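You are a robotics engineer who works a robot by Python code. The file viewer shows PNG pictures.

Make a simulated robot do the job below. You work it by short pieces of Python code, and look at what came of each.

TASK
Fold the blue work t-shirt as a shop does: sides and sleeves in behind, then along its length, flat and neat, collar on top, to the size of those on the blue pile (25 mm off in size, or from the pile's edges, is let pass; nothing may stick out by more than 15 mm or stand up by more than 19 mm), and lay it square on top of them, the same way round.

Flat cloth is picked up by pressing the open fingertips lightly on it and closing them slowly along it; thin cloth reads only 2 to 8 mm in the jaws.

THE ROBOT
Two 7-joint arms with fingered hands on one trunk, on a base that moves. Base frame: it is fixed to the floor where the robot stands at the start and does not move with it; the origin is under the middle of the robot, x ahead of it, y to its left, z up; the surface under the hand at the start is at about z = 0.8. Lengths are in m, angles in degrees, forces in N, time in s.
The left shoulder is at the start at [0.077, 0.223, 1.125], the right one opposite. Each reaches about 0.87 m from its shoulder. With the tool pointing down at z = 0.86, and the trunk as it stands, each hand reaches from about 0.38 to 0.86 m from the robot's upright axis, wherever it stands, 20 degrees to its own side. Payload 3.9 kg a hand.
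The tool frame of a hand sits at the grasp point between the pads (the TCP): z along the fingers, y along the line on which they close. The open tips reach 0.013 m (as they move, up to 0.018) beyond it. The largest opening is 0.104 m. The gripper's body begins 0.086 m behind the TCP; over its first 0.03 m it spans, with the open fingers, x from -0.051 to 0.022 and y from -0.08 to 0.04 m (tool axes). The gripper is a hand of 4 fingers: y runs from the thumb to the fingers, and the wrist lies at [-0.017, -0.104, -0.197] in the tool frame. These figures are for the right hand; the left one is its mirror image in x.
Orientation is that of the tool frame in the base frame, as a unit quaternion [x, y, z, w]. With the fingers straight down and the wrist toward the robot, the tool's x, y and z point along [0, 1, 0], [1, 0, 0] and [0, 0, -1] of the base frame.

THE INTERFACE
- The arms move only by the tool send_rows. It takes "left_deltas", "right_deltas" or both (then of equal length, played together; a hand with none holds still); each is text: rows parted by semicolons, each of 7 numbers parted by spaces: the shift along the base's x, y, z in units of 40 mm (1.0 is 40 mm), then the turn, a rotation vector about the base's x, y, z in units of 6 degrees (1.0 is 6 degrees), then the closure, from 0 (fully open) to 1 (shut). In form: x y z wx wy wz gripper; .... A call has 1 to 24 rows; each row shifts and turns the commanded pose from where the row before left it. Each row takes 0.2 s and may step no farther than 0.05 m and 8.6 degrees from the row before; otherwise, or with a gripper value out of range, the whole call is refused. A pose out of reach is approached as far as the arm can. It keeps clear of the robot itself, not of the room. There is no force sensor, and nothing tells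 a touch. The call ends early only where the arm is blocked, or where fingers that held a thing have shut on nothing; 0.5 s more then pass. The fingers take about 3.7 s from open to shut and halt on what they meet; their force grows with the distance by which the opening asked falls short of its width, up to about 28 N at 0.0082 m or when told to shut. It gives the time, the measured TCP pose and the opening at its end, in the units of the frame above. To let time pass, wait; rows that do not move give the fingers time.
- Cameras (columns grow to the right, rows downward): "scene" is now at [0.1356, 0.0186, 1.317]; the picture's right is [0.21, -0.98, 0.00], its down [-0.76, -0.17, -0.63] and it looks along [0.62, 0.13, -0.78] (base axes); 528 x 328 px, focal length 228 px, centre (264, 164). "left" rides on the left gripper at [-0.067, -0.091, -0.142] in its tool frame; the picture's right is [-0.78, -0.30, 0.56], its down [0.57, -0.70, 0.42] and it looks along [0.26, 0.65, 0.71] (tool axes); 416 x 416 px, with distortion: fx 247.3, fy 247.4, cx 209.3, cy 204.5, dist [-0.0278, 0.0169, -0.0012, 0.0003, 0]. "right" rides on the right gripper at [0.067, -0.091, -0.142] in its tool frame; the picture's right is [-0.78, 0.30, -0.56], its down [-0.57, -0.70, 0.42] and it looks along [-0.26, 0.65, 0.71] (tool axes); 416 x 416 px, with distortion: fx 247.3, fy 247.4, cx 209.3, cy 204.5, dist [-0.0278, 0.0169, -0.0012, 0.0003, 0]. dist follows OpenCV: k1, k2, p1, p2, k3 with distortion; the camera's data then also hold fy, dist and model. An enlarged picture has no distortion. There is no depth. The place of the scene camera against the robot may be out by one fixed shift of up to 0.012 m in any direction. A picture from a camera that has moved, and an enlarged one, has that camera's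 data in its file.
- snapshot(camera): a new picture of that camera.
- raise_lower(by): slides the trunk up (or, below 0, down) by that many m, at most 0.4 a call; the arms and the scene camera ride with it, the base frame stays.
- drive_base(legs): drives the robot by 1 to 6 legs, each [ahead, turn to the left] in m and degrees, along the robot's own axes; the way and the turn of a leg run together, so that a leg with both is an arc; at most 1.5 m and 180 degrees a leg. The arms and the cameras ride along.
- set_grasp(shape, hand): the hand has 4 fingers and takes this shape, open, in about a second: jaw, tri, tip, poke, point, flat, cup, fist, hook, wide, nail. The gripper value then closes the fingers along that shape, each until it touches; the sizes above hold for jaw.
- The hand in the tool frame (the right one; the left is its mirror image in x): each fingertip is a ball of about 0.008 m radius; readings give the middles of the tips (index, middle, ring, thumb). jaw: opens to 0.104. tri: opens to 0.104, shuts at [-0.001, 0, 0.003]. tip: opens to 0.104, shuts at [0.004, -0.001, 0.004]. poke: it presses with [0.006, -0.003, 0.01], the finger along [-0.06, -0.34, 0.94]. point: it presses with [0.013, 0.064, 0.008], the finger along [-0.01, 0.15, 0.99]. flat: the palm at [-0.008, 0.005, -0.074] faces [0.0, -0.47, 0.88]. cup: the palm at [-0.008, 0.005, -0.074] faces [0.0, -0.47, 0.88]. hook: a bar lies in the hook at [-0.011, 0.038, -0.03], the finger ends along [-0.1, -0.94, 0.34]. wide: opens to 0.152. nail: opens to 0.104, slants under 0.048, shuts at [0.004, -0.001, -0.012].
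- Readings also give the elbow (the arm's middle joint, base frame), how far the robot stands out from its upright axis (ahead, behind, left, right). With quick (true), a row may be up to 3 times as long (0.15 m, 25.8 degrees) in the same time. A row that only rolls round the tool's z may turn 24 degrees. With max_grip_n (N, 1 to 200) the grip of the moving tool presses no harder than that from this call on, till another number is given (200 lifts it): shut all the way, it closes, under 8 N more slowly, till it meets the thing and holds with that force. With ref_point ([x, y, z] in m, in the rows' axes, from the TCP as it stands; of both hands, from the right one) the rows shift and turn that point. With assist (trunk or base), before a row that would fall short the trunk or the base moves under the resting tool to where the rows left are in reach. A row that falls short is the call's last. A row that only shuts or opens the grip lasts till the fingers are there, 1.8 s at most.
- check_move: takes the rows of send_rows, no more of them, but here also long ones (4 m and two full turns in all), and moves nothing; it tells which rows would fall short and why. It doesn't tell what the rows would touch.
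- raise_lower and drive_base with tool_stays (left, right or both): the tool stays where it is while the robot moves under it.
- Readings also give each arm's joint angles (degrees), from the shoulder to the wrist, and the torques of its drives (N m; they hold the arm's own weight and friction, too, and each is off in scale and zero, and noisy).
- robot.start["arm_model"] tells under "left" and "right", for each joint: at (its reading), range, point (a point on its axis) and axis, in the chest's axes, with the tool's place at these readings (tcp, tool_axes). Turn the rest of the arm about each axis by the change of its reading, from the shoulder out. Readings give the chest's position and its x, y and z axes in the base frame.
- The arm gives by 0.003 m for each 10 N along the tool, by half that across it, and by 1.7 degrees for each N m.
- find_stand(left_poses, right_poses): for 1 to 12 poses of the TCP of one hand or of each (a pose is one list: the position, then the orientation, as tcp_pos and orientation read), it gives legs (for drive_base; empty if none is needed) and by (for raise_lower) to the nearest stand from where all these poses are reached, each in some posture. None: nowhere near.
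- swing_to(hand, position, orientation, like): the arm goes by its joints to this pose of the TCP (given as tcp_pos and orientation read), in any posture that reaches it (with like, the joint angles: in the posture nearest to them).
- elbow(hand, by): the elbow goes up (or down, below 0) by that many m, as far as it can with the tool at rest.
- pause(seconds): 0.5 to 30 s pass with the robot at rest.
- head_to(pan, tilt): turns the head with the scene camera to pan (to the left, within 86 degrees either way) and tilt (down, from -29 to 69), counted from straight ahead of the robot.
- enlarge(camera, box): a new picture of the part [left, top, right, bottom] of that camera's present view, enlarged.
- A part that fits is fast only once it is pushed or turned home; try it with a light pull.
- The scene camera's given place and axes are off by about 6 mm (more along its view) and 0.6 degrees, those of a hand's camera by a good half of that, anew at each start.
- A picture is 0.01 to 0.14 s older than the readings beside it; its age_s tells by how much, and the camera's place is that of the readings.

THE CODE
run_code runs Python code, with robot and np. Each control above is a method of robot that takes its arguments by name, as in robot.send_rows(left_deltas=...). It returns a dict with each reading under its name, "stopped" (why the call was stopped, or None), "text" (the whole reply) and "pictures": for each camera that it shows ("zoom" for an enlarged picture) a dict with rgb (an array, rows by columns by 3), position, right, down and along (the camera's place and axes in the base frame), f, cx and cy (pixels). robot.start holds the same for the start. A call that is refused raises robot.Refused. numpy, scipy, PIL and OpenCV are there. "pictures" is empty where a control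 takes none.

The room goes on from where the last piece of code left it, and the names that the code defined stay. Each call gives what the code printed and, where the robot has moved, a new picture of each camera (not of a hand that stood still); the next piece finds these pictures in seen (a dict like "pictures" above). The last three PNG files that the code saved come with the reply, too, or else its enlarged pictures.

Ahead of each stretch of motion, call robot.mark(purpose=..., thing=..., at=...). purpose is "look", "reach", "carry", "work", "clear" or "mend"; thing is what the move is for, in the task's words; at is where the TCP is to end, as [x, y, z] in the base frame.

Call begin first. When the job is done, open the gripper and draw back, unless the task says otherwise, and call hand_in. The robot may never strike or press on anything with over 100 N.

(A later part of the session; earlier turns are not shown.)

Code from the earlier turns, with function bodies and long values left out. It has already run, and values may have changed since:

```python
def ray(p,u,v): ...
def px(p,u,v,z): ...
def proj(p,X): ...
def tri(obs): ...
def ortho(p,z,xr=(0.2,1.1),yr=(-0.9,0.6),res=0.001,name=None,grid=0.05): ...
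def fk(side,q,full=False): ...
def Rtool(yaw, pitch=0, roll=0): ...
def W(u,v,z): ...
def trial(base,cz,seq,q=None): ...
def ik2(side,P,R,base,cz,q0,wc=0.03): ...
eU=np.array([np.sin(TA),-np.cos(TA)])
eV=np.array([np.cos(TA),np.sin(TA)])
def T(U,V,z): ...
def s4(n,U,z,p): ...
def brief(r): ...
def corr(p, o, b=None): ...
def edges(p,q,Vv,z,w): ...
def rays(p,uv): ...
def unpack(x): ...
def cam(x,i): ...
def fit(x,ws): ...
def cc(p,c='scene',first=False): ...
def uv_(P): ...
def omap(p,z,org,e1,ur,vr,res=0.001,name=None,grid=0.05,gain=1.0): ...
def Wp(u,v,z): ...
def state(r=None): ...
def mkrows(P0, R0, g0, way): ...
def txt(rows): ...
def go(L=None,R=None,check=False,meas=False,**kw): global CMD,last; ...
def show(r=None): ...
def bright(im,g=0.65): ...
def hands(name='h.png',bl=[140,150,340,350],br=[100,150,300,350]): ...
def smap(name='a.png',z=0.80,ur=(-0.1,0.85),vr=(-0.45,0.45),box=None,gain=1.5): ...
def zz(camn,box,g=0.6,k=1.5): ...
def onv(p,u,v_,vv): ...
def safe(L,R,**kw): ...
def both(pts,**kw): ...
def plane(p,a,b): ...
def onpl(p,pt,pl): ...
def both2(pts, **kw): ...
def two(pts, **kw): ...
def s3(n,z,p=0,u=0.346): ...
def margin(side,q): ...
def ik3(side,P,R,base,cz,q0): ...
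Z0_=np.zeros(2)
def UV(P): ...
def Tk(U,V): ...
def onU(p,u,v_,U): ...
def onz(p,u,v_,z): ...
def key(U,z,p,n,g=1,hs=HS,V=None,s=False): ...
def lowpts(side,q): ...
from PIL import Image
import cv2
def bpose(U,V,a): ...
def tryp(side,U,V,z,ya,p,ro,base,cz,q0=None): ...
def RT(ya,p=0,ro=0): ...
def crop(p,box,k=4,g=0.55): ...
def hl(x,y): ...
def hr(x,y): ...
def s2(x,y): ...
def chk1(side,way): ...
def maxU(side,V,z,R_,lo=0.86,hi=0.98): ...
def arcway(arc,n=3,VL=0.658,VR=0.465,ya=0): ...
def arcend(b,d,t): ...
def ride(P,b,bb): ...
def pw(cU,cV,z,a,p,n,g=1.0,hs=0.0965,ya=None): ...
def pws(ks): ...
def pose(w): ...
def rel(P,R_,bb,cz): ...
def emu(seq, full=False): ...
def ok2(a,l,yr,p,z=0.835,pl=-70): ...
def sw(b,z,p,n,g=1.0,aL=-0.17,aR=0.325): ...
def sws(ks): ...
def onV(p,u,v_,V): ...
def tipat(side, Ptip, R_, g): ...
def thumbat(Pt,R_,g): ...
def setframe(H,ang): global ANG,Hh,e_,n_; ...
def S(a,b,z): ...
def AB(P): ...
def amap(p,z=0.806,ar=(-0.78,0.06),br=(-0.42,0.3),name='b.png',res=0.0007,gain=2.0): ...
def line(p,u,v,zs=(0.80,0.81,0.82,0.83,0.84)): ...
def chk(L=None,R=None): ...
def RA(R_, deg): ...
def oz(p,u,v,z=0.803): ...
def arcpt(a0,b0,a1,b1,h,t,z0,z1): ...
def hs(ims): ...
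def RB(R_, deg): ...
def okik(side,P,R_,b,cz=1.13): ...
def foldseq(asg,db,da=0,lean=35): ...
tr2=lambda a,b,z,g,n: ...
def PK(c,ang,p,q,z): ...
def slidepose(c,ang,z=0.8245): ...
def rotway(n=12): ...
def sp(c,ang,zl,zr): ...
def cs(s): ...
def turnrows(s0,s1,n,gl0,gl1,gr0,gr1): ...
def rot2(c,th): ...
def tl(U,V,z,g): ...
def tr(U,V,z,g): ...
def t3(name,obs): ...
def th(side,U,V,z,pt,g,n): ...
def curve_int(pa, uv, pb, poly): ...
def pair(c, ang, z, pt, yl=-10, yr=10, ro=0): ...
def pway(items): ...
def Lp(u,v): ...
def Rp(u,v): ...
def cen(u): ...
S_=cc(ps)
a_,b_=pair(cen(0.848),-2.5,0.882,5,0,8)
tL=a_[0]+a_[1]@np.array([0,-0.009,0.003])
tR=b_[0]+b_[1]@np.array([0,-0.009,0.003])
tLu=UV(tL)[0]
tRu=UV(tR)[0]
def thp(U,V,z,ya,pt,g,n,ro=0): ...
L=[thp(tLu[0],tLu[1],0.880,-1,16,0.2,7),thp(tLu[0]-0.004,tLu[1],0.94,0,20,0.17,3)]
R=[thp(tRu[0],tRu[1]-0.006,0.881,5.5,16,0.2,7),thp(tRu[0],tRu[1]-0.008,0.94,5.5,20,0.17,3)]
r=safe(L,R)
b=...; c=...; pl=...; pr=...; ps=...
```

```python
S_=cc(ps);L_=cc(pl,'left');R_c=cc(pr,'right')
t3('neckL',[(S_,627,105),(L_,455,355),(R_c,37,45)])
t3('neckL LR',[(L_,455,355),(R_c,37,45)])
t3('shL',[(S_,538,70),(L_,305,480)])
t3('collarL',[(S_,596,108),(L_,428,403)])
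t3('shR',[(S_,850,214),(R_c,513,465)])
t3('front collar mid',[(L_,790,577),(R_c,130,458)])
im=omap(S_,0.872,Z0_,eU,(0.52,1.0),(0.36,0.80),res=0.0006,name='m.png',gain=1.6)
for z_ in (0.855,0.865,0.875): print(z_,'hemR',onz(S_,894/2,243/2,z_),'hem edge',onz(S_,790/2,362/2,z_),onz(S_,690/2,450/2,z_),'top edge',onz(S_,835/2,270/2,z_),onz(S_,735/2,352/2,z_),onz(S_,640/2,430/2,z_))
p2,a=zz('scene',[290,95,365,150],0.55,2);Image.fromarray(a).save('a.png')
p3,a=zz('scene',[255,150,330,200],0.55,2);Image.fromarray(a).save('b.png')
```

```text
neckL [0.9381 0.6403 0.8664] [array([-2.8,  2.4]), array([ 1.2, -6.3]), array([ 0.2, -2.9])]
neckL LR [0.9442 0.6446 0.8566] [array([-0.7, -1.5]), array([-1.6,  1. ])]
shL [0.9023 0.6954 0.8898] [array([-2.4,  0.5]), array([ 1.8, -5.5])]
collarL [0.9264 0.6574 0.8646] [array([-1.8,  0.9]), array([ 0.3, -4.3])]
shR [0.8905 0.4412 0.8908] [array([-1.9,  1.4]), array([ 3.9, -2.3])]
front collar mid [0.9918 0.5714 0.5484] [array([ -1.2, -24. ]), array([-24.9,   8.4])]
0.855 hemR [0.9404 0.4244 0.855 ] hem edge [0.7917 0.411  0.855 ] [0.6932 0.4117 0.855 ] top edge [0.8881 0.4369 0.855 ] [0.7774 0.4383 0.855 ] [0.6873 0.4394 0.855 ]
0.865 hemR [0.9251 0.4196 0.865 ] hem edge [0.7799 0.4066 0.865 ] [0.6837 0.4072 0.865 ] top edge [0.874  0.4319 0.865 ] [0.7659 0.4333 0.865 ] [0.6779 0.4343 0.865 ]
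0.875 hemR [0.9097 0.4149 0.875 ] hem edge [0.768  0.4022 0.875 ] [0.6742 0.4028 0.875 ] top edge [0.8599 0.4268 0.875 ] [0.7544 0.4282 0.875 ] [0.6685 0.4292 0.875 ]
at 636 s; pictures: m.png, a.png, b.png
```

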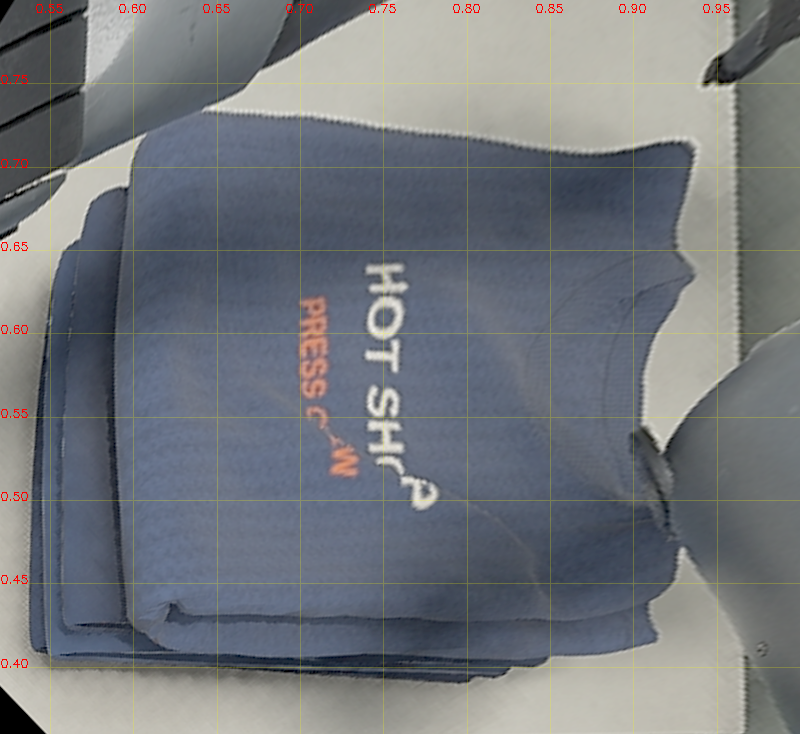

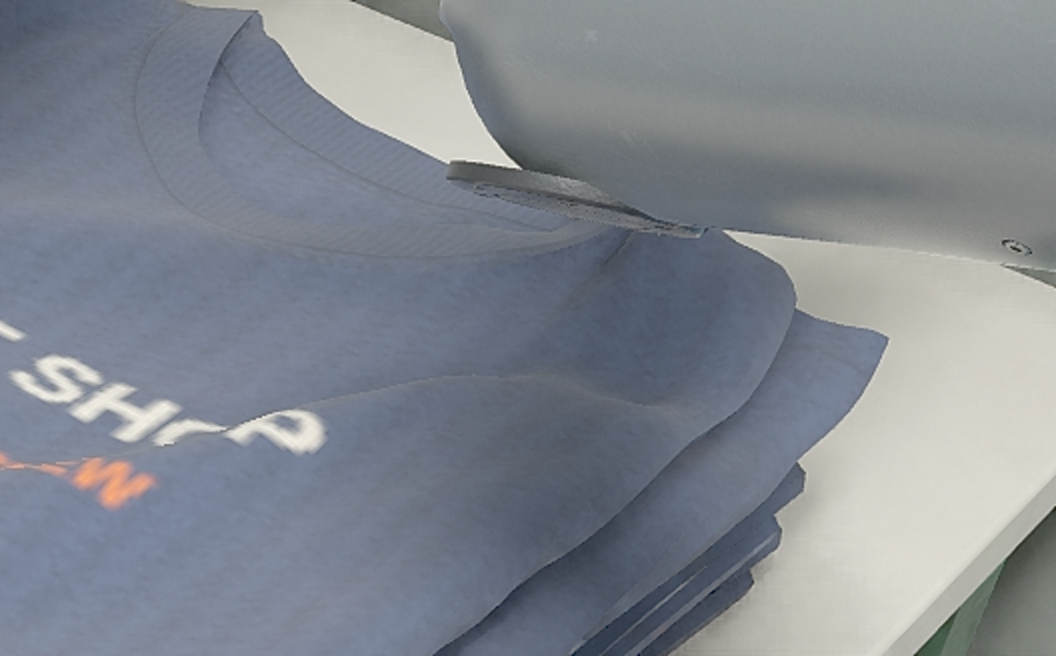

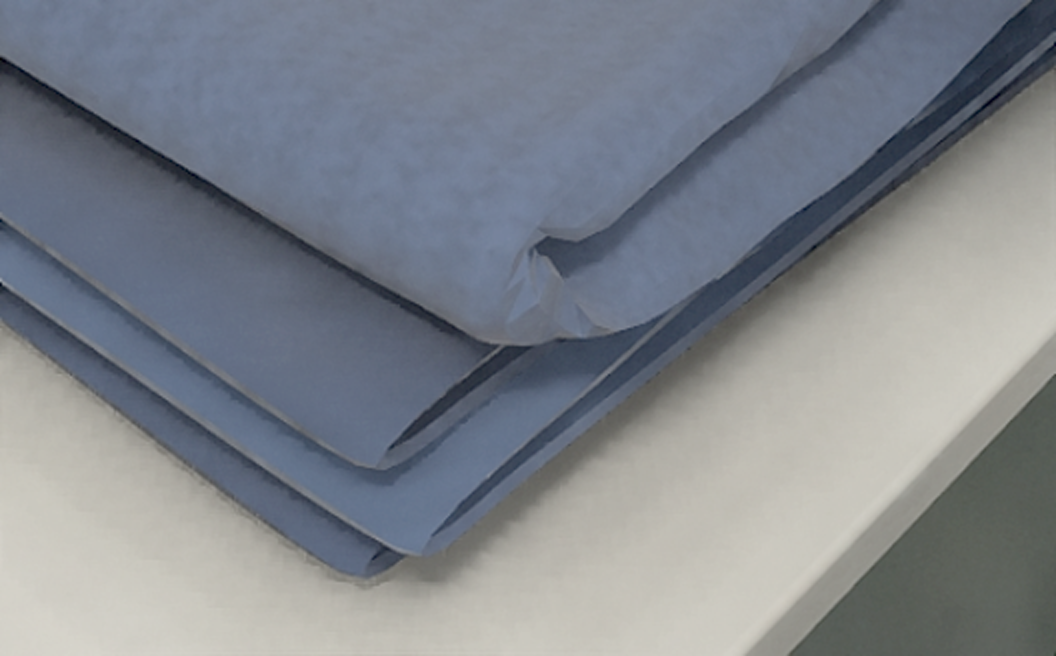

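```python
Sold=S_;Lold=L_;Rold=R_c
robot.mark(purpose='reach',thing='blue work t-shirt',at=list(map(float,T(0.68,0.70,1.0))))
r=safe([(T(0.69,0.70,1.0),RT(0,-8),0.35,6)],[(T(0.69,0.44,1.0),RT(8,-8),0.35,6)])
if r:
    pl,b=zz('left',[0,0,416,416],0.45,2);pr,c=zz('right',[0,0,416,416],0.45,2)
    Image.fromarray(b).save('b.png');Image.fromarray(c).save('c.png')
```

```text
left uv [1.4211 0.1863] z 1.0 err [-1.  -0.3  0. ] [ 0.  -0.   0.2] w 0.0664 q [55.7, 48.6, -10.0, 78.8, 57.5, -98.8, -1.3] tq [18.06, 8.22, 5.68, 4.7, -0.52, 0.58, -0.02]
   tips [[-0.0107, 0.0413, 0.0043], [0.0116, 0.0408, 0.0041], [0.0326, 0.0418, 0.0011], [0.0001, -0.043, 0.0031]] tip z [0.99   0.9903 0.9931 1.0029]
right uv [ 1.391  -0.0714] z 0.9993 err [-0.5 -0.5 -0.7] [-0.2  0.   0.3] w 0.0672 q [115.2, 29.5, -90.1, 88.0, 88.7, -79.5, 93.2] tq [17.1, 6.67, 9.29, -5.18, -1.24, -0.08, 0.08]
   tips [[0.0114, 0.0415, 0.0043], [-0.0111, 0.041, 0.0043], [-0.0329, 0.0417, 0.0012], [-0.0002, -0.0425, 0.003]] tip z [0.9894 0.9895 0.9925 1.0021]
t 638.3 chest [0.19, -0.1234, 1.0735] [0.1896, -0.1234, -53.7]
at 638 s; pictures: scene, right, left, b.png, c.png
```

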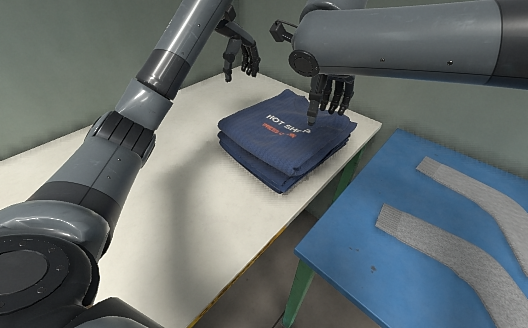

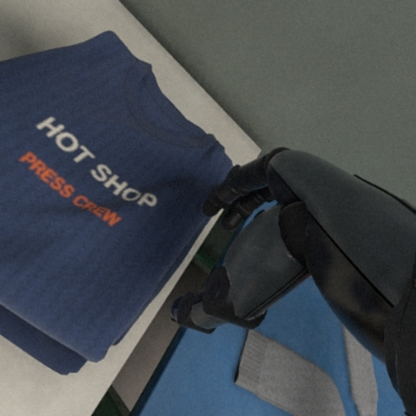

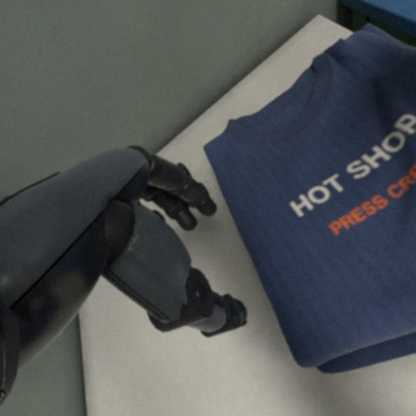

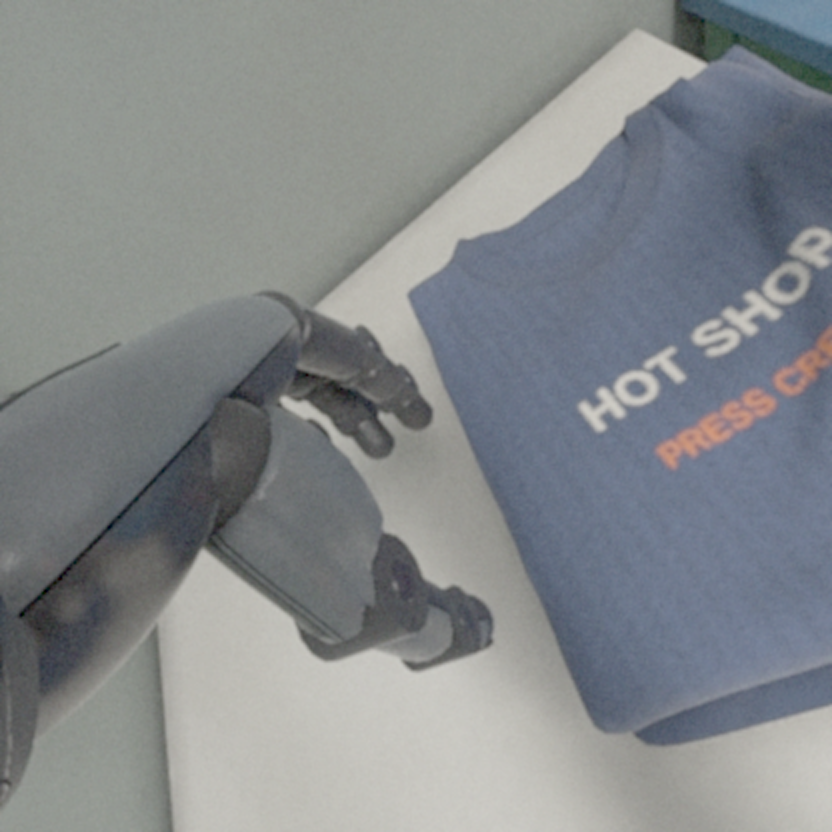

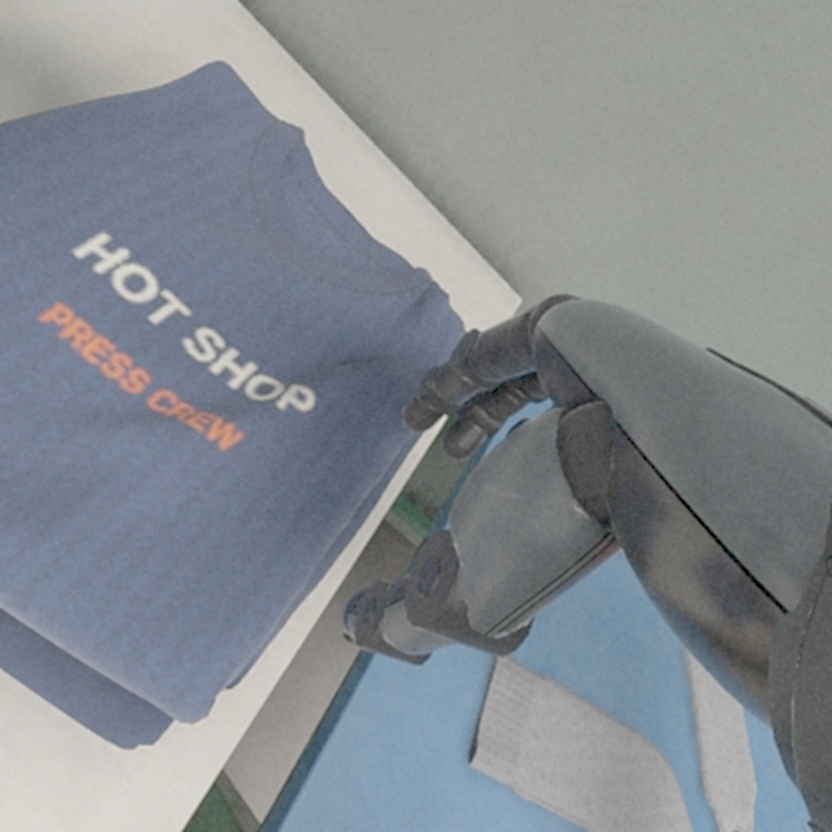

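```python
L_=cc(pl,'left');R_c=cc(pr,'right')
ps,a=zz('scene',[205,75,365,205],0.55,2);S_=cc(ps)
t3('H top',[(S_,432,213),(L_,579,406),(R_c,74,251)])
t3('H bot R',[(L_,625,413),(R_c,98,274)])
t3('P bot',[(S_,636,291),(R_c,281,409)])
t3('Press P bot',[(S_,414,252),(L_,672,468),(R_c,42,319)])
t3('W',[(S_,572,315),(R_c,227,450)])
t3('shL',[(S_,538,70),(L_,409,294),(R_c,217,62)])
t3('neckL',[(S_,627,105),(L_,459,240),(R_c,303,129)])
t3('neckR',[(L_,628,117),(R_c,423,268)])
t3('hemR',[(S_,894,243),(L_,736,46)])
t3('foldL',[(S_,190,262),(L_,603,730)])
t3('foldR',[(S_,560,511),(R_c,190,722)])
t3('pileL',[(S_,188,305),(L_,645,742)])
t3('pileR mid',[(S_,520,592),(R_c,152,744)])
t3('pileR bot',[(S_,508,598),(R_c,128,749)])
t3('table corner',[(S_,1018,245),(L_,638,29),(R_c,523,302)])
Image.fromarray(a).save('a.png')
```

```text
H top [0.7397 0.6407 0.8715] [array([0.5, 0.9]), array([6.2, 6.1]), array([ 5. , -8.2])]
H bot R [0.7334 0.6234 0.8618] [array([0.8, 1.2]), array([ 1.2, -0.9])]
P bot [0.7364 0.492  0.8906] [array([-5.7,  1.3]), array([ 5.6, -0.3])]
Press P bot [0.6923 0.6172 0.8746] [array([-3.3,  3.1]), array([ 3.5, -3.5]), array([-0.4, -5.2])]
W [0.694  0.4996 0.8951] [array([-2.6,  0.3]), array([ 2.8, -0.1])]
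shL [0.904  0.6969 0.8851] [array([-2.5,  2.7]), array([ 0.7, -1.2]), array([ 1.5, -2.7])]
neckL [0.9433 0.6418 0.8625] [array([-1.7,  3.2]), array([ 0.3, -2.2]), array([-0.1, -2.3])]
neckR [0.9304 0.4934 0.8603] [array([0.1, 0.1]), array([ 0.1, -0.1])]
hemR [0.918  0.4191 0.8657] [array([-2. ,  2.1]), array([-0.4, -2.7])]
foldL [0.6037 0.7194 0.8669] [array([-2.9, -0.5]), array([ 0.8, -3.8])]
foldR [0.5935 0.4253 0.8766] [array([-3.3,  0.2]), array([ 3.7, -0.8])]
pileL [0.5908 0.7086 0.8471] [array([-2.5, -0.3]), array([ 0.6, -3.3])]
pileR mid [0.5733 0.4261 0.8332] [array([-0.9,  0. ]), array([ 0.9, -0.2])]
pileR bot [0.5675 0.4317 0.8289] [array([-3.3, -0.1]), array([ 3.7, -0.8])]
table corner [1.0925 0.3855 0.7911] [array([-0.4,  2.7]), array([ 1.8, -2.5]), array([-0.9, -2.3])]
at 638 s; pictures: a.png
```

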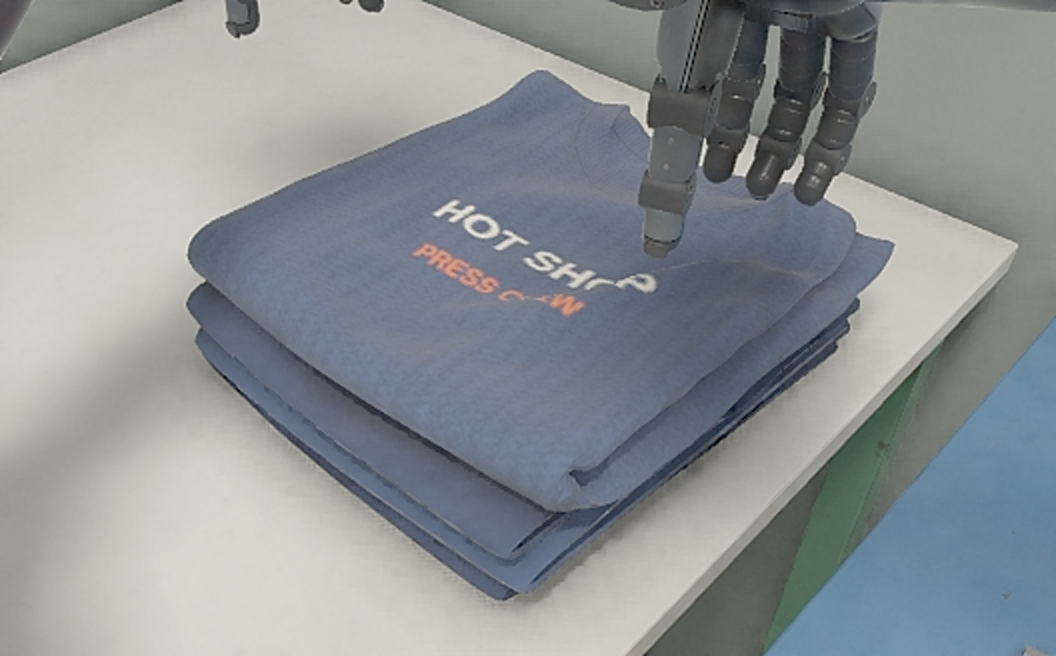

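```python
pl2=robot.enlarge(camera='left',box=[176,100,416,390])['pictures']['zoom'];pr2=robot.enlarge(camera='right',box=[0,100,260,390])['pictures']['zoom']
L2=cc(pl2,'left');R2=cc(pr2,'right');print(UV(L2['position']),UV(R2['position']))
m1=omap(L2,0.868,Z0_,eU,(0.54,0.98),(0.56,0.76),res=0.0005,gain=1.9,grid=0.02)
m2=omap(R2,0.862,Z0_,eU,(0.54,0.98),(0.37,0.57),res=0.0005,gain=1.9,grid=0.02)
Image.fromarray(np.vstack([m1,m2])).save('m.png')
```

```text
[[0.6213 0.6404 1.1564]] [[0.6099 0.494  1.1559]]
at 638 s; pictures: m.png
```

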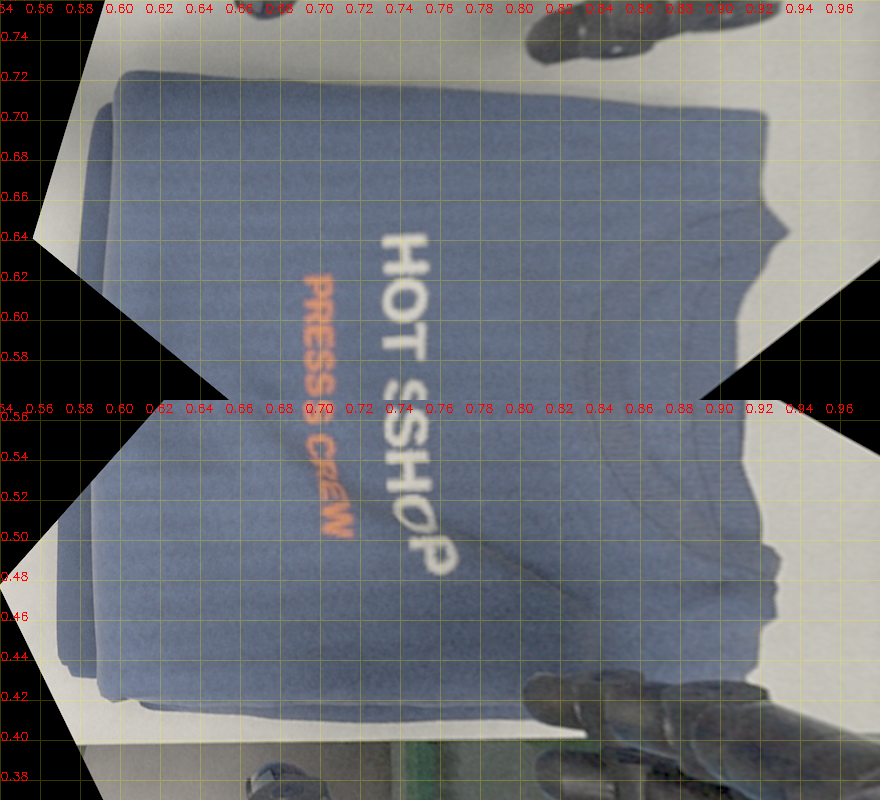

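```python
import time
def avgz(cam,box,n=3):
    ps_=[robot.enlarge(camera=cam,box=box)['pictures']['zoom'] for _ in range(n)]
    p=dict(ps_[0]);p['rgb']=np.mean([q['rgb'].astype(np.float32) for q in ps_],0);return cc(p,cam),np.abs(ps_[0]['rgb'].astype(float)-ps_[-1]['rgb']).mean()
t0=time.time()
def tiles(cam,boxes,n=2): 
    o=[avgz(cam,b,n) for b in boxes];print(cam,[round(x[1],2) for x in o]);return [x[0] for x in o]
TL=tiles('left',[[x,y,x+130,y+130] for x in (190,286) for y in (10,130,250)])
TR=tiles('right',[[x,y,x+130,y+130] for x in (0,115) for y in (20,135,250)])
TS=tiles('scene',[[x,y,x+88,y+55] for x in (212,275) for y in (85,138)])
print(time.time()-t0)
```

```text
left [np.float64(2.54), np.float64(6.06), np.float64(4.7), np.float64(2.03), np.float64(2.85), np.float64(9.44)]
right [np.float64(3.13), np.float64(7.54), np.float64(2.51), np.float64(2.71), np.float64(7.97), np.float64(2.67)]
scene [np.float64(0.86), np.float64(0.85), np.float64(0.85), np.float64(0.85)]
7.621460914611816
at 638 s; pictures: 1267_zoom.png, 1268_zoom.png, 1269_zoom.png
```

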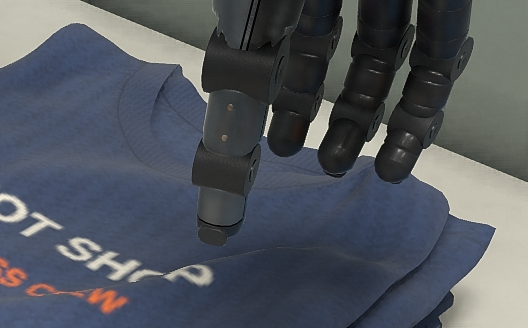

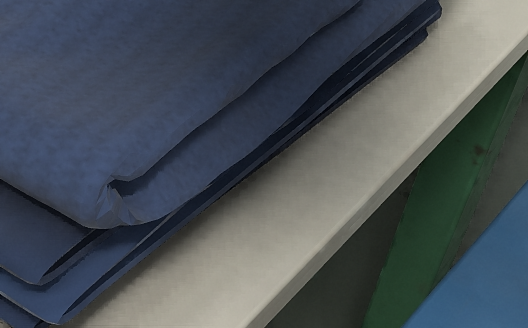

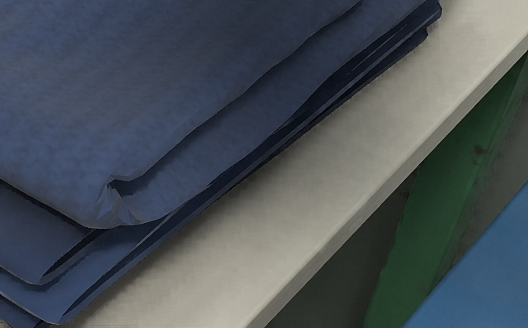

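```python
def ortho(TT,z,ur,vr,res,du=0,dv=0):
    us=np.arange(ur[0],ur[1],res);vs=np.arange(vr[1],vr[0],-res);U_,V_=np.meshgrid(us+du,vs+dv)
    P=np.c_[np.outer(U_.ravel(),eU)+np.outer(V_.ravel(),eV),np.full(U_.size,z)]
    acc=np.zeros(U_.shape,np.float32);w=np.zeros(U_.shape,np.float32)
    for p in TT:
        if 'hp' not in p:
            g=np.log(p['rgb'].mean(2)+8).astype(np.float32);p['hp']=cv2.GaussianBlur(g,(0,0),1.0)-cv2.GaussianBlur(g,(0,0),7)
        uv=proj(p,P).astype(np.float32);H,W=p['hp'].shape
        x=uv[:,0].reshape(U_.shape)-0.5;y=uv[:,1].reshape(U_.shape)-0.5
        m=((x>2)&(x<W-3)&(y>2)&(y<H-3)).astype(np.float32)
        acc+=m*cv2.remap(p['hp'],x,y,cv2.INTER_LINEAR);w+=m
    return acc/np.maximum(w,1),w>0
ur=(0.57,0.96);vr=(0.39,0.74)
ims=[]
for TT in (TL,TR,TS):
    o,m=ortho(TT,0.87,ur,vr,0.001);ims.append(np.clip(128+o*2500,0,255).astype(np.uint8))
Image.fromarray(np.hstack(ims)).resize((1755,525)).save('m.png')
```

```text
at 638 s; pictures: m.png
```

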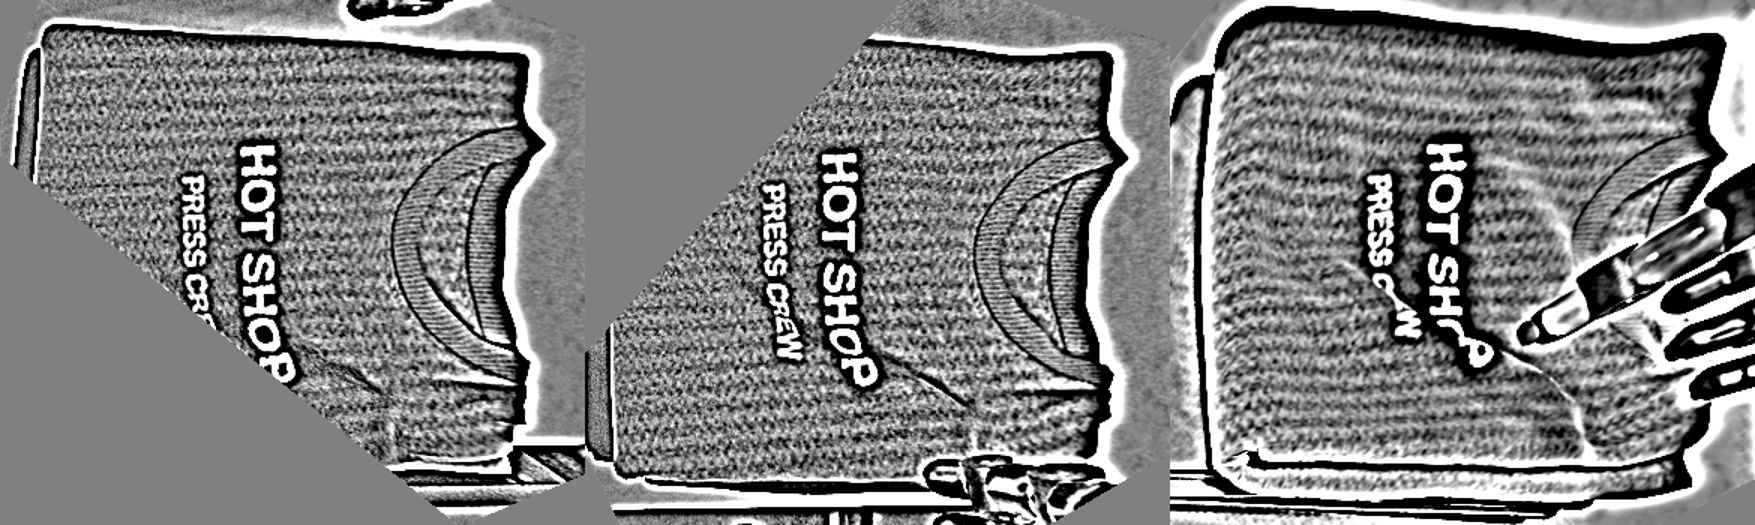

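```python
def prep(TT,z,du=0,dv=0,s=1.2):
    o,m=ortho(TT,z,ur,vr,0.001,du,dv);o=np.clip(o,-0.05,0.05);return cv2.GaussianBlur(o,(0,0),s),m
def ncc(a,b,w=6):
    f=lambda x:cv2.GaussianBlur(x,(0,0),w)
    ma,mb=f(a),f(b);return (f(a*b)-ma*mb)/np.sqrt(np.maximum((f(a*a)-ma*ma)*(f(b*b)-mb*mb),1e-14))
zs=np.arange(0.845,0.91,0.0015)
def sweep(TA,TB,offs):
    A=[prep(TA,z) for z in zs];best=None
    for off in offs:
        C=[]
        for (a,ma),z in zip(A,zs):
            b,mb=prep(TB,z,*off);C.append(np.where(ma&mb,ncc(a,b),0))
        C=np.array(C);sc=C.max(0)[60:290,60:300].mean();print(off,round(float(sc),3),end='; ')
        if best is None or sc>best[0]: best=(sc,off,C)
    print();return best
t0=time.time()
bLR=sweep(TL,TR,[(d,0) for d in (-0.004,-0.002,0,0.002,0.004)]);print(time.time()-t0)
def hshow(C,thr=0.45):
    zb=zs[C.argmax(0)];ok=C.max(0)>thr
    im=cv2.applyColorMap(np.clip((zb-0.85)/0.05*255,0,255).astype(np.uint8),cv2.COLORMAP_JET)[:,:,::-1].copy();im[~ok]=60
    im=cv2.resize(im,None,fx=2,fy=2,interpolation=cv2.INTER_NEAREST)
    for u in np.arange(0.61,0.93,0.04):
        for v in np.arange(0.435,0.72,0.03):
            i,j=int((vr[1]-v)*1000),int((u-ur[0])*1000)
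            if ok[i,j]: cv2.putText(im,'%d'%round(zb[i,j]*1000-800),(j*2-8,i*2+4),0,0.4,(0,0,0),1)
    return im
Image.fromarray(hshow(bLR[2])).save('m.png')
```

```text
(-0.004, 0) 0.412; (-0.002, 0) 0.603; (0, 0) 0.477; (0.002, 0) 0.321; (0.004, 0) 0.314; 
9.31746792793274
at 638 s; pictures: m.png
```

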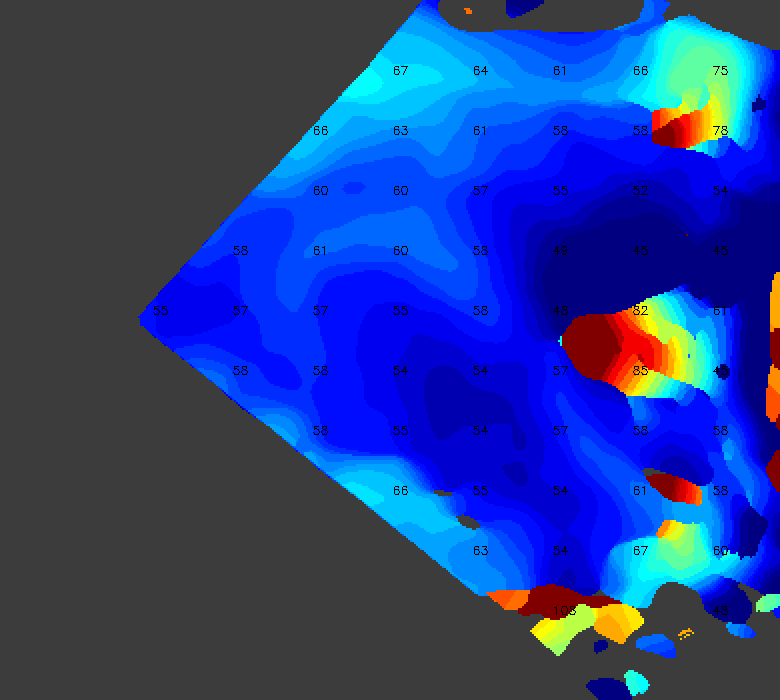

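```python
zs=np.arange(0.845,0.915,0.0015)
bSR=sweep(TS,TR,[(0.64*d,-0.76*d) for d in (-0.006,-0.004,-0.002,0,0.002,0.004,0.006)])
bSL=sweep(TS,TL,[(0.8*d,-0.6*d) for d in (-0.006,-0.004,-0.002,0,0.002,0.004,0.006)])
Image.fromarray(np.hstack([hshow(bSR[2],0.4),hshow(bSL[2],0.4)])).save('m.png')
```

```text
(-0.00384, 0.00456) 0.514; (-0.00256, 0.00304) 0.591; (-0.00128, 0.00152) 0.511; (0.0, -0.0) 0.454; (0.00128, -0.00152) 0.453; (0.00256, -0.00304) 0.472; (0.00384, -0.00456) 0.467; 
(-0.0048000000000000004, 0.0036) 0.413; (-0.0032, 0.0024) 0.399; (-0.0016, 0.0012) 0.399; (0.0, -0.0) 0.391; (0.0016, -0.0012) 0.39; (0.0032, -0.0024) 0.386; (0.0048000000000000004, -0.0036) 0.385;
at 638 s; pictures: m.png
```

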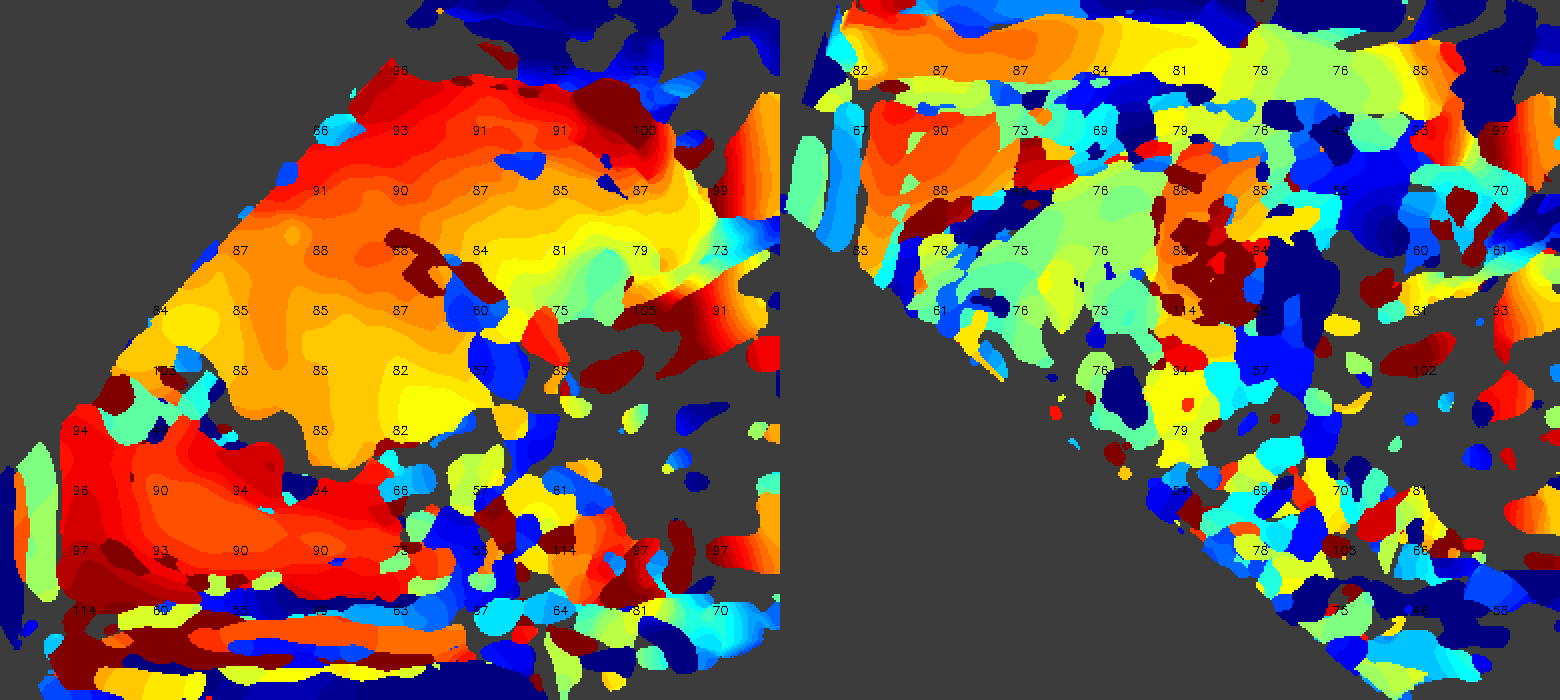

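```python
robot.mark(purpose='work',thing='blue work t-shirt',at=list(map(float,T(0.82,0.44,0.88))))
Rr=RT(3,0)
def ra(U,V,z,g,n,R_=Rr): return (T(U,V,z),R_,g,n)
# TCP between thumb (U-0.05) and fingers (U+0.05)
r=safe(None,[ra(0.79,0.455,0.93,0.22,4),ra(0.812,0.460,0.895,0.2,2),ra(0.812,0.460,0.879,0.18,2),ra(0.821,0.445,0.879,0.07,4),ra(0.821,0.444,0.93,0.04,2)])
if r:
    ps,a=zz('scene',[205,75,365,205],0.55,2);Image.fromarray(a).save('a.png')
```

```text
left uv [1.4213 0.1863] z 0.9996 err [-1.  -0.5 -0.4] [ 0.  -0.2  0.2] w 0.0664 q [55.6, 48.7, -10.0, 78.8, 57.5, -98.7, -1.3] tq [17.5, 8.05, 5.94, 4.88, -0.6, 0.68, 0.02]
   tips [[-0.0107, 0.0413, 0.0043], [0.0116, 0.0408, 0.0041], [0.0326, 0.0418, 0.0011], [0.0001, -0.043, 0.0031]] tip z [0.9896 0.9899 0.9928 1.0025]
right uv [ 1.5206 -0.0823] z 0.9297 err [-0.4  0.6 -0.3] [-0.1 -0.1  0.1] w 0.0936 q [106.9, 20.0, -99.8, 66.1, 78.5, -68.9, 89.2] tq [20.78, 7.67, 7.88, -4.9, -1.26, -0.08, 0.1]
   tips [[0.0122, 0.0559, 0.0034], [-0.0116, 0.0588, 0.0043], [-0.0351, 0.0588, 0.0003], [-0.0002, -0.0579, 0.0018]] tip z [0.9264 0.9255 0.9295 0.9278]
t 642.1 chest [0.1898, -0.1238, 1.0736] [0.1896, -0.1233, -53.7]
at 642 s; pictures: scene, right, a.png
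```

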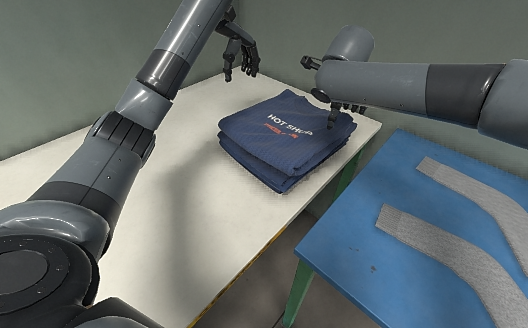

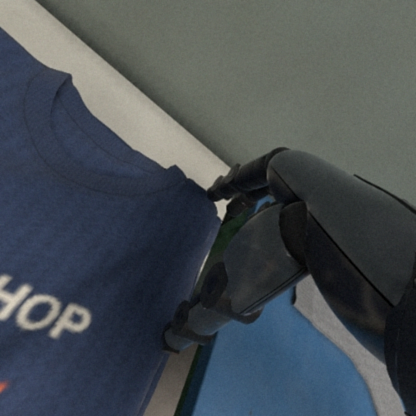

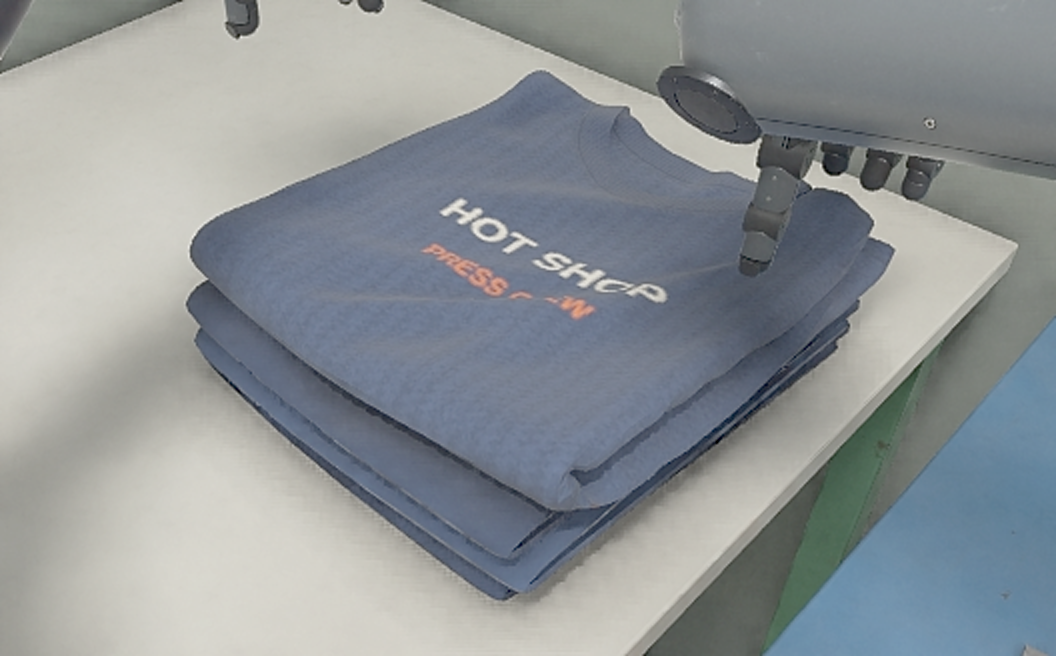

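```python
robot.mark(purpose='work',thing='blue work t-shirt',at=list(map(float,T(0.68,0.445,0.878))))
Rl=RT(4,0)
def la(U,V,z,g,n,R_=Rl): return (T(U,V,z),R_,g,n)
L=[la(0.67,0.745,0.93,0.24,4),la(0.668,0.748,0.885,0.2,2),la(0.668,0.746,0.867,0.18,2),la(0.668,0.7225,0.867,0.14,5),la(0.668,0.738,0.868,0.11,2),la(0.668,0.74,0.93,0.1,2)]
R=[ra(0.70,0.46,0.93,0.24,4),ra(0.692,0.464,0.897,0.22,2),ra(0.692,0.464,0.878,0.19,2),ra(0.688,0.447,0.878,0.12,5),ra(0.688,0.446,0.90,0.09,2),ra(0.688,0.446,0.94,0.08,2)]
r=safe(L,R)
if r:
    ps,a=zz('scene',[205,75,365,205],0.55,2);Image.fromarray(a).save('a.png')
```

```text
left uv [1.4037 0.2284] z 0.9293 err [-1.4 -0.1 -0.7] [ 0.   0.  -0.1] w 0.0912 q [38.0, 50.6, -2.7, 87.7, 56.3, -85.5, -2.2] tq [15.29, 9.33, 6.48, 5.64, -0.62, 0.82, 0.04]
   tips [[-0.0122, 0.0532, 0.0043], [0.011, 0.0537, 0.0042], [0.0345, 0.0542, 0.0013], [-0.0001, -0.0554, 0.003]] tip z [0.925  0.9251 0.928  0.9263]
right uv [ 1.3888 -0.0654] z 0.9398 err [-1.1  0.3 -0.2] [-0.2 -0.2  0.1] w 0.096 q [114.0, 25.8, -97.3, 93.6, 78.0, -77.4, 109.4] tq [16.82, 7.79, 9.12, -4.57, -1.21, -0.18, 0.07]
   tips [[0.0122, 0.053, 0.0049], [-0.0114, 0.0551, 0.0038], [-0.034, 0.0565, 0.0004], [-0.0001, -0.0571, 0.0018]] tip z [0.9351 0.9362 0.9396 0.9378]
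t 646.9 chest [0.1898, -0.1238, 1.0732] [0.1896, -0.1234, -53.7]
at 647 s; pictures: scene, right, left, a.png
```

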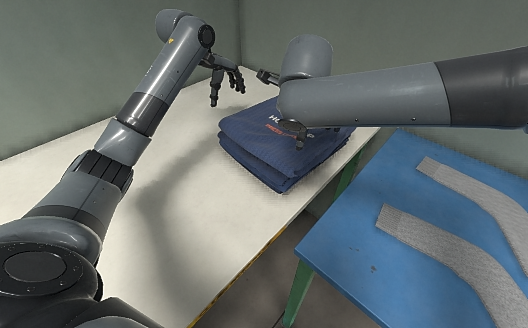

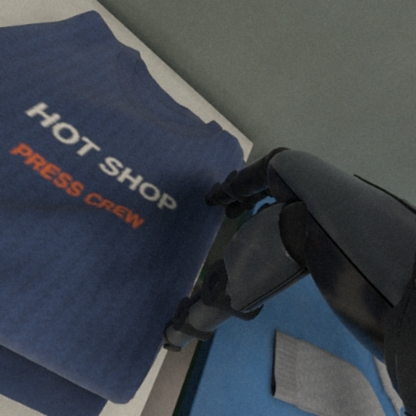

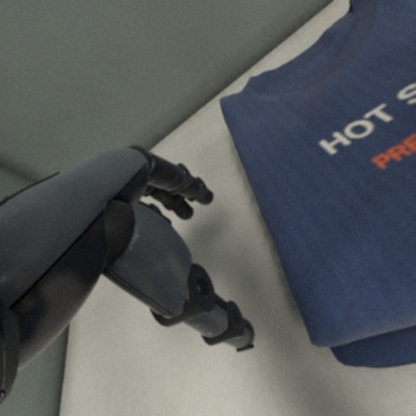

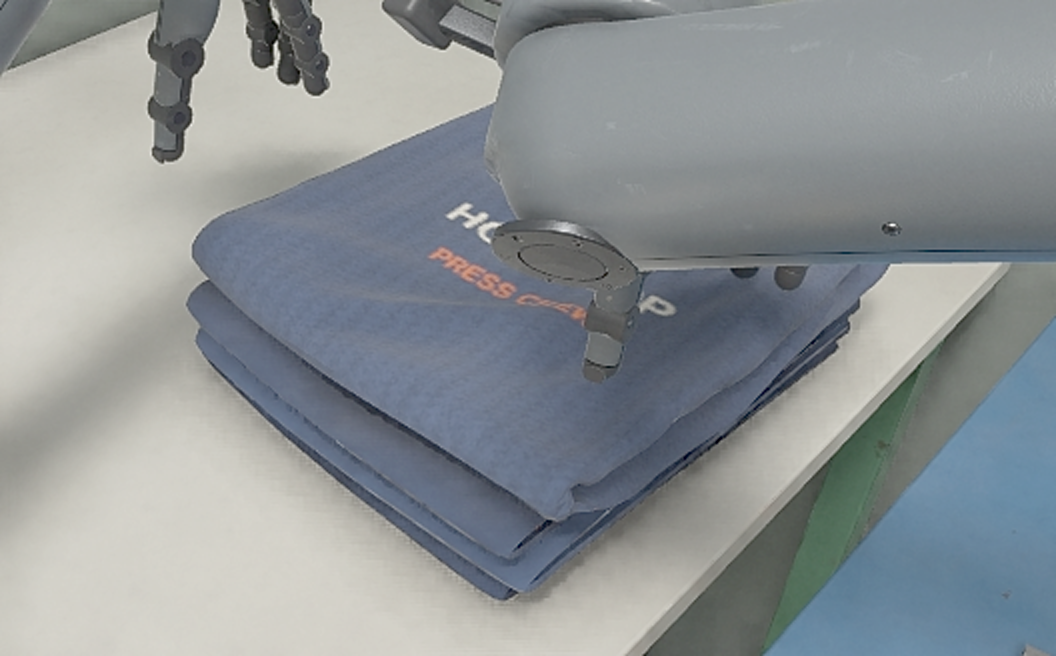

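```python
def edgemaps(name='m.png',zl=0.868,zr=0.862,bl=[176,60,416,400],br=[0,100,270,416]):
    L2=cc(robot.enlarge(camera='left',box=bl)['pictures']['zoom'],'left');R2=cc(robot.enlarge(camera='right',box=br)['pictures']['zoom'],'right')
    print(UV(L2['position']),UV(R2['position']))
    m1=omap(L2,zl,Z0_,eU,(0.54,0.98),(0.58,0.76),res=0.0004,gain=1.9,grid=0.02)
    m2=omap(R2,zr,Z0_,eU,(0.54,0.98),(0.37,0.55),res=0.0004,gain=1.9,grid=0.02)
    Image.fromarray(np.vstack([m1,m2])).save(name);return L2,R2
L2,R2=edgemaps()
S_=cc(ps)
omap(S_,0.862,Z0_,eU,(0.54,0.98),(0.37,0.76),res=0.0005,name='a.png',gain=1.6,grid=0.02);
```

```text
[[0.5814 0.6746 1.0747]] [[0.5911 0.505  1.0849]]
at 647 s; pictures: m.png, a.png
```

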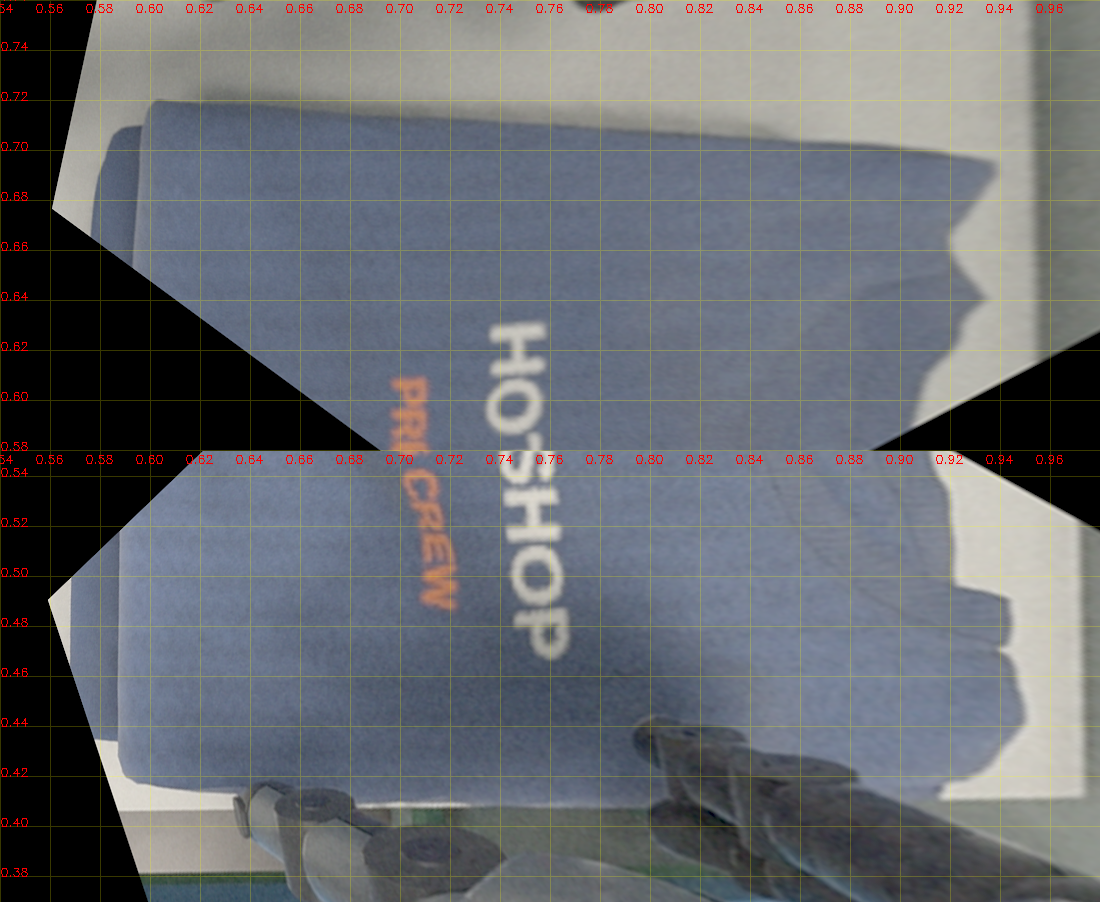

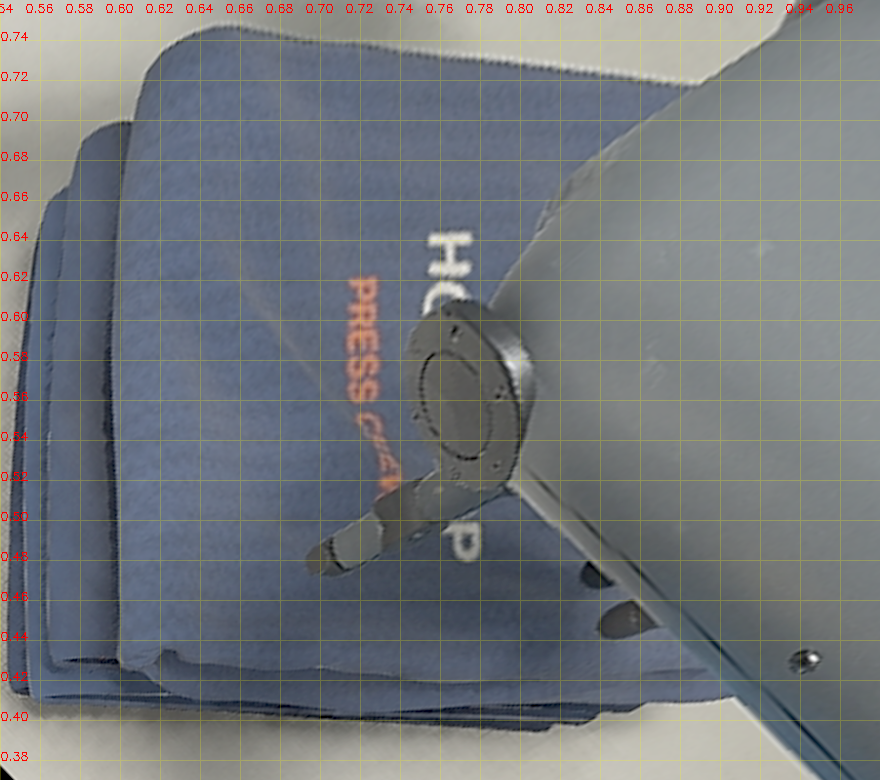

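```python
robot.mark(purpose='work',thing='blue work t-shirt',at=list(map(float,T(0.68,0.412,0.865))))
Rr2=RT(-8,0)
R=[ra(0.735,0.385,0.925,0.10,3,Rr2),ra(0.742,0.380,0.865,0.10,3,Rr2),ra(0.742,0.4095,0.865,0.08,4,Rr2),ra(0.68,0.4135,0.865,0.05,6,Rr2),ra(0.678,0.39,0.865,0.03,2,Rr2),ra(0.66,0.385,0.93,0.03,2,Rr2)]
r=safe(None,R)
if r:
    ps,a=zz('scene',[205,75,365,205],0.55,2);Image.fromarray(a).save('a.png')
    L2,R2=edgemaps(br=[0,100,270,416])
```

```text
left uv [1.4036 0.2282] z 0.9294 err [-1.6 -0.1 -0.6] [ 0.   0.  -0.3] w 0.0912 q [37.9, 50.6, -2.7, 87.7, 56.3, -85.5, -2.2] tq [15.22, 9.44, 6.57, 5.74, -0.65, 0.79, 0.06]
   tips [[-0.0122, 0.0532, 0.0043], [0.011, 0.0537, 0.0042], [0.0345, 0.0542, 0.0013], [-0.0001, -0.0554, 0.003]] tip z [0.9251 0.9252 0.9281 0.9264]
right uv [ 1.353  -0.1224] z 0.9299 err [-1.   1.2 -0.1] [-0.1 -0.5  0.4] w 0.1016 q [115.0, 33.1, -97.8, 108.2, 79.7, -84.2, 125.0] tq [15.73, 5.77, 9.54, -4.35, -1.15, -0.5, 0.08]
   tips [[0.0121, 0.0569, 0.0031], [-0.0109, 0.06, 0.0038], [-0.0348, 0.0588, 0.0008], [-0.0003, -0.0585, 0.0019]] tip z [0.927  0.9262 0.929  0.9278]
t 651.4 chest [0.1896, -0.1238, 1.0732] [0.1896, -0.1234, -53.7]
[[0.5814 0.6744 1.0748]] [[0.5753 0.4606 1.0753]]
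at 651 s; pictures: scene, right, a.png, m.png
```

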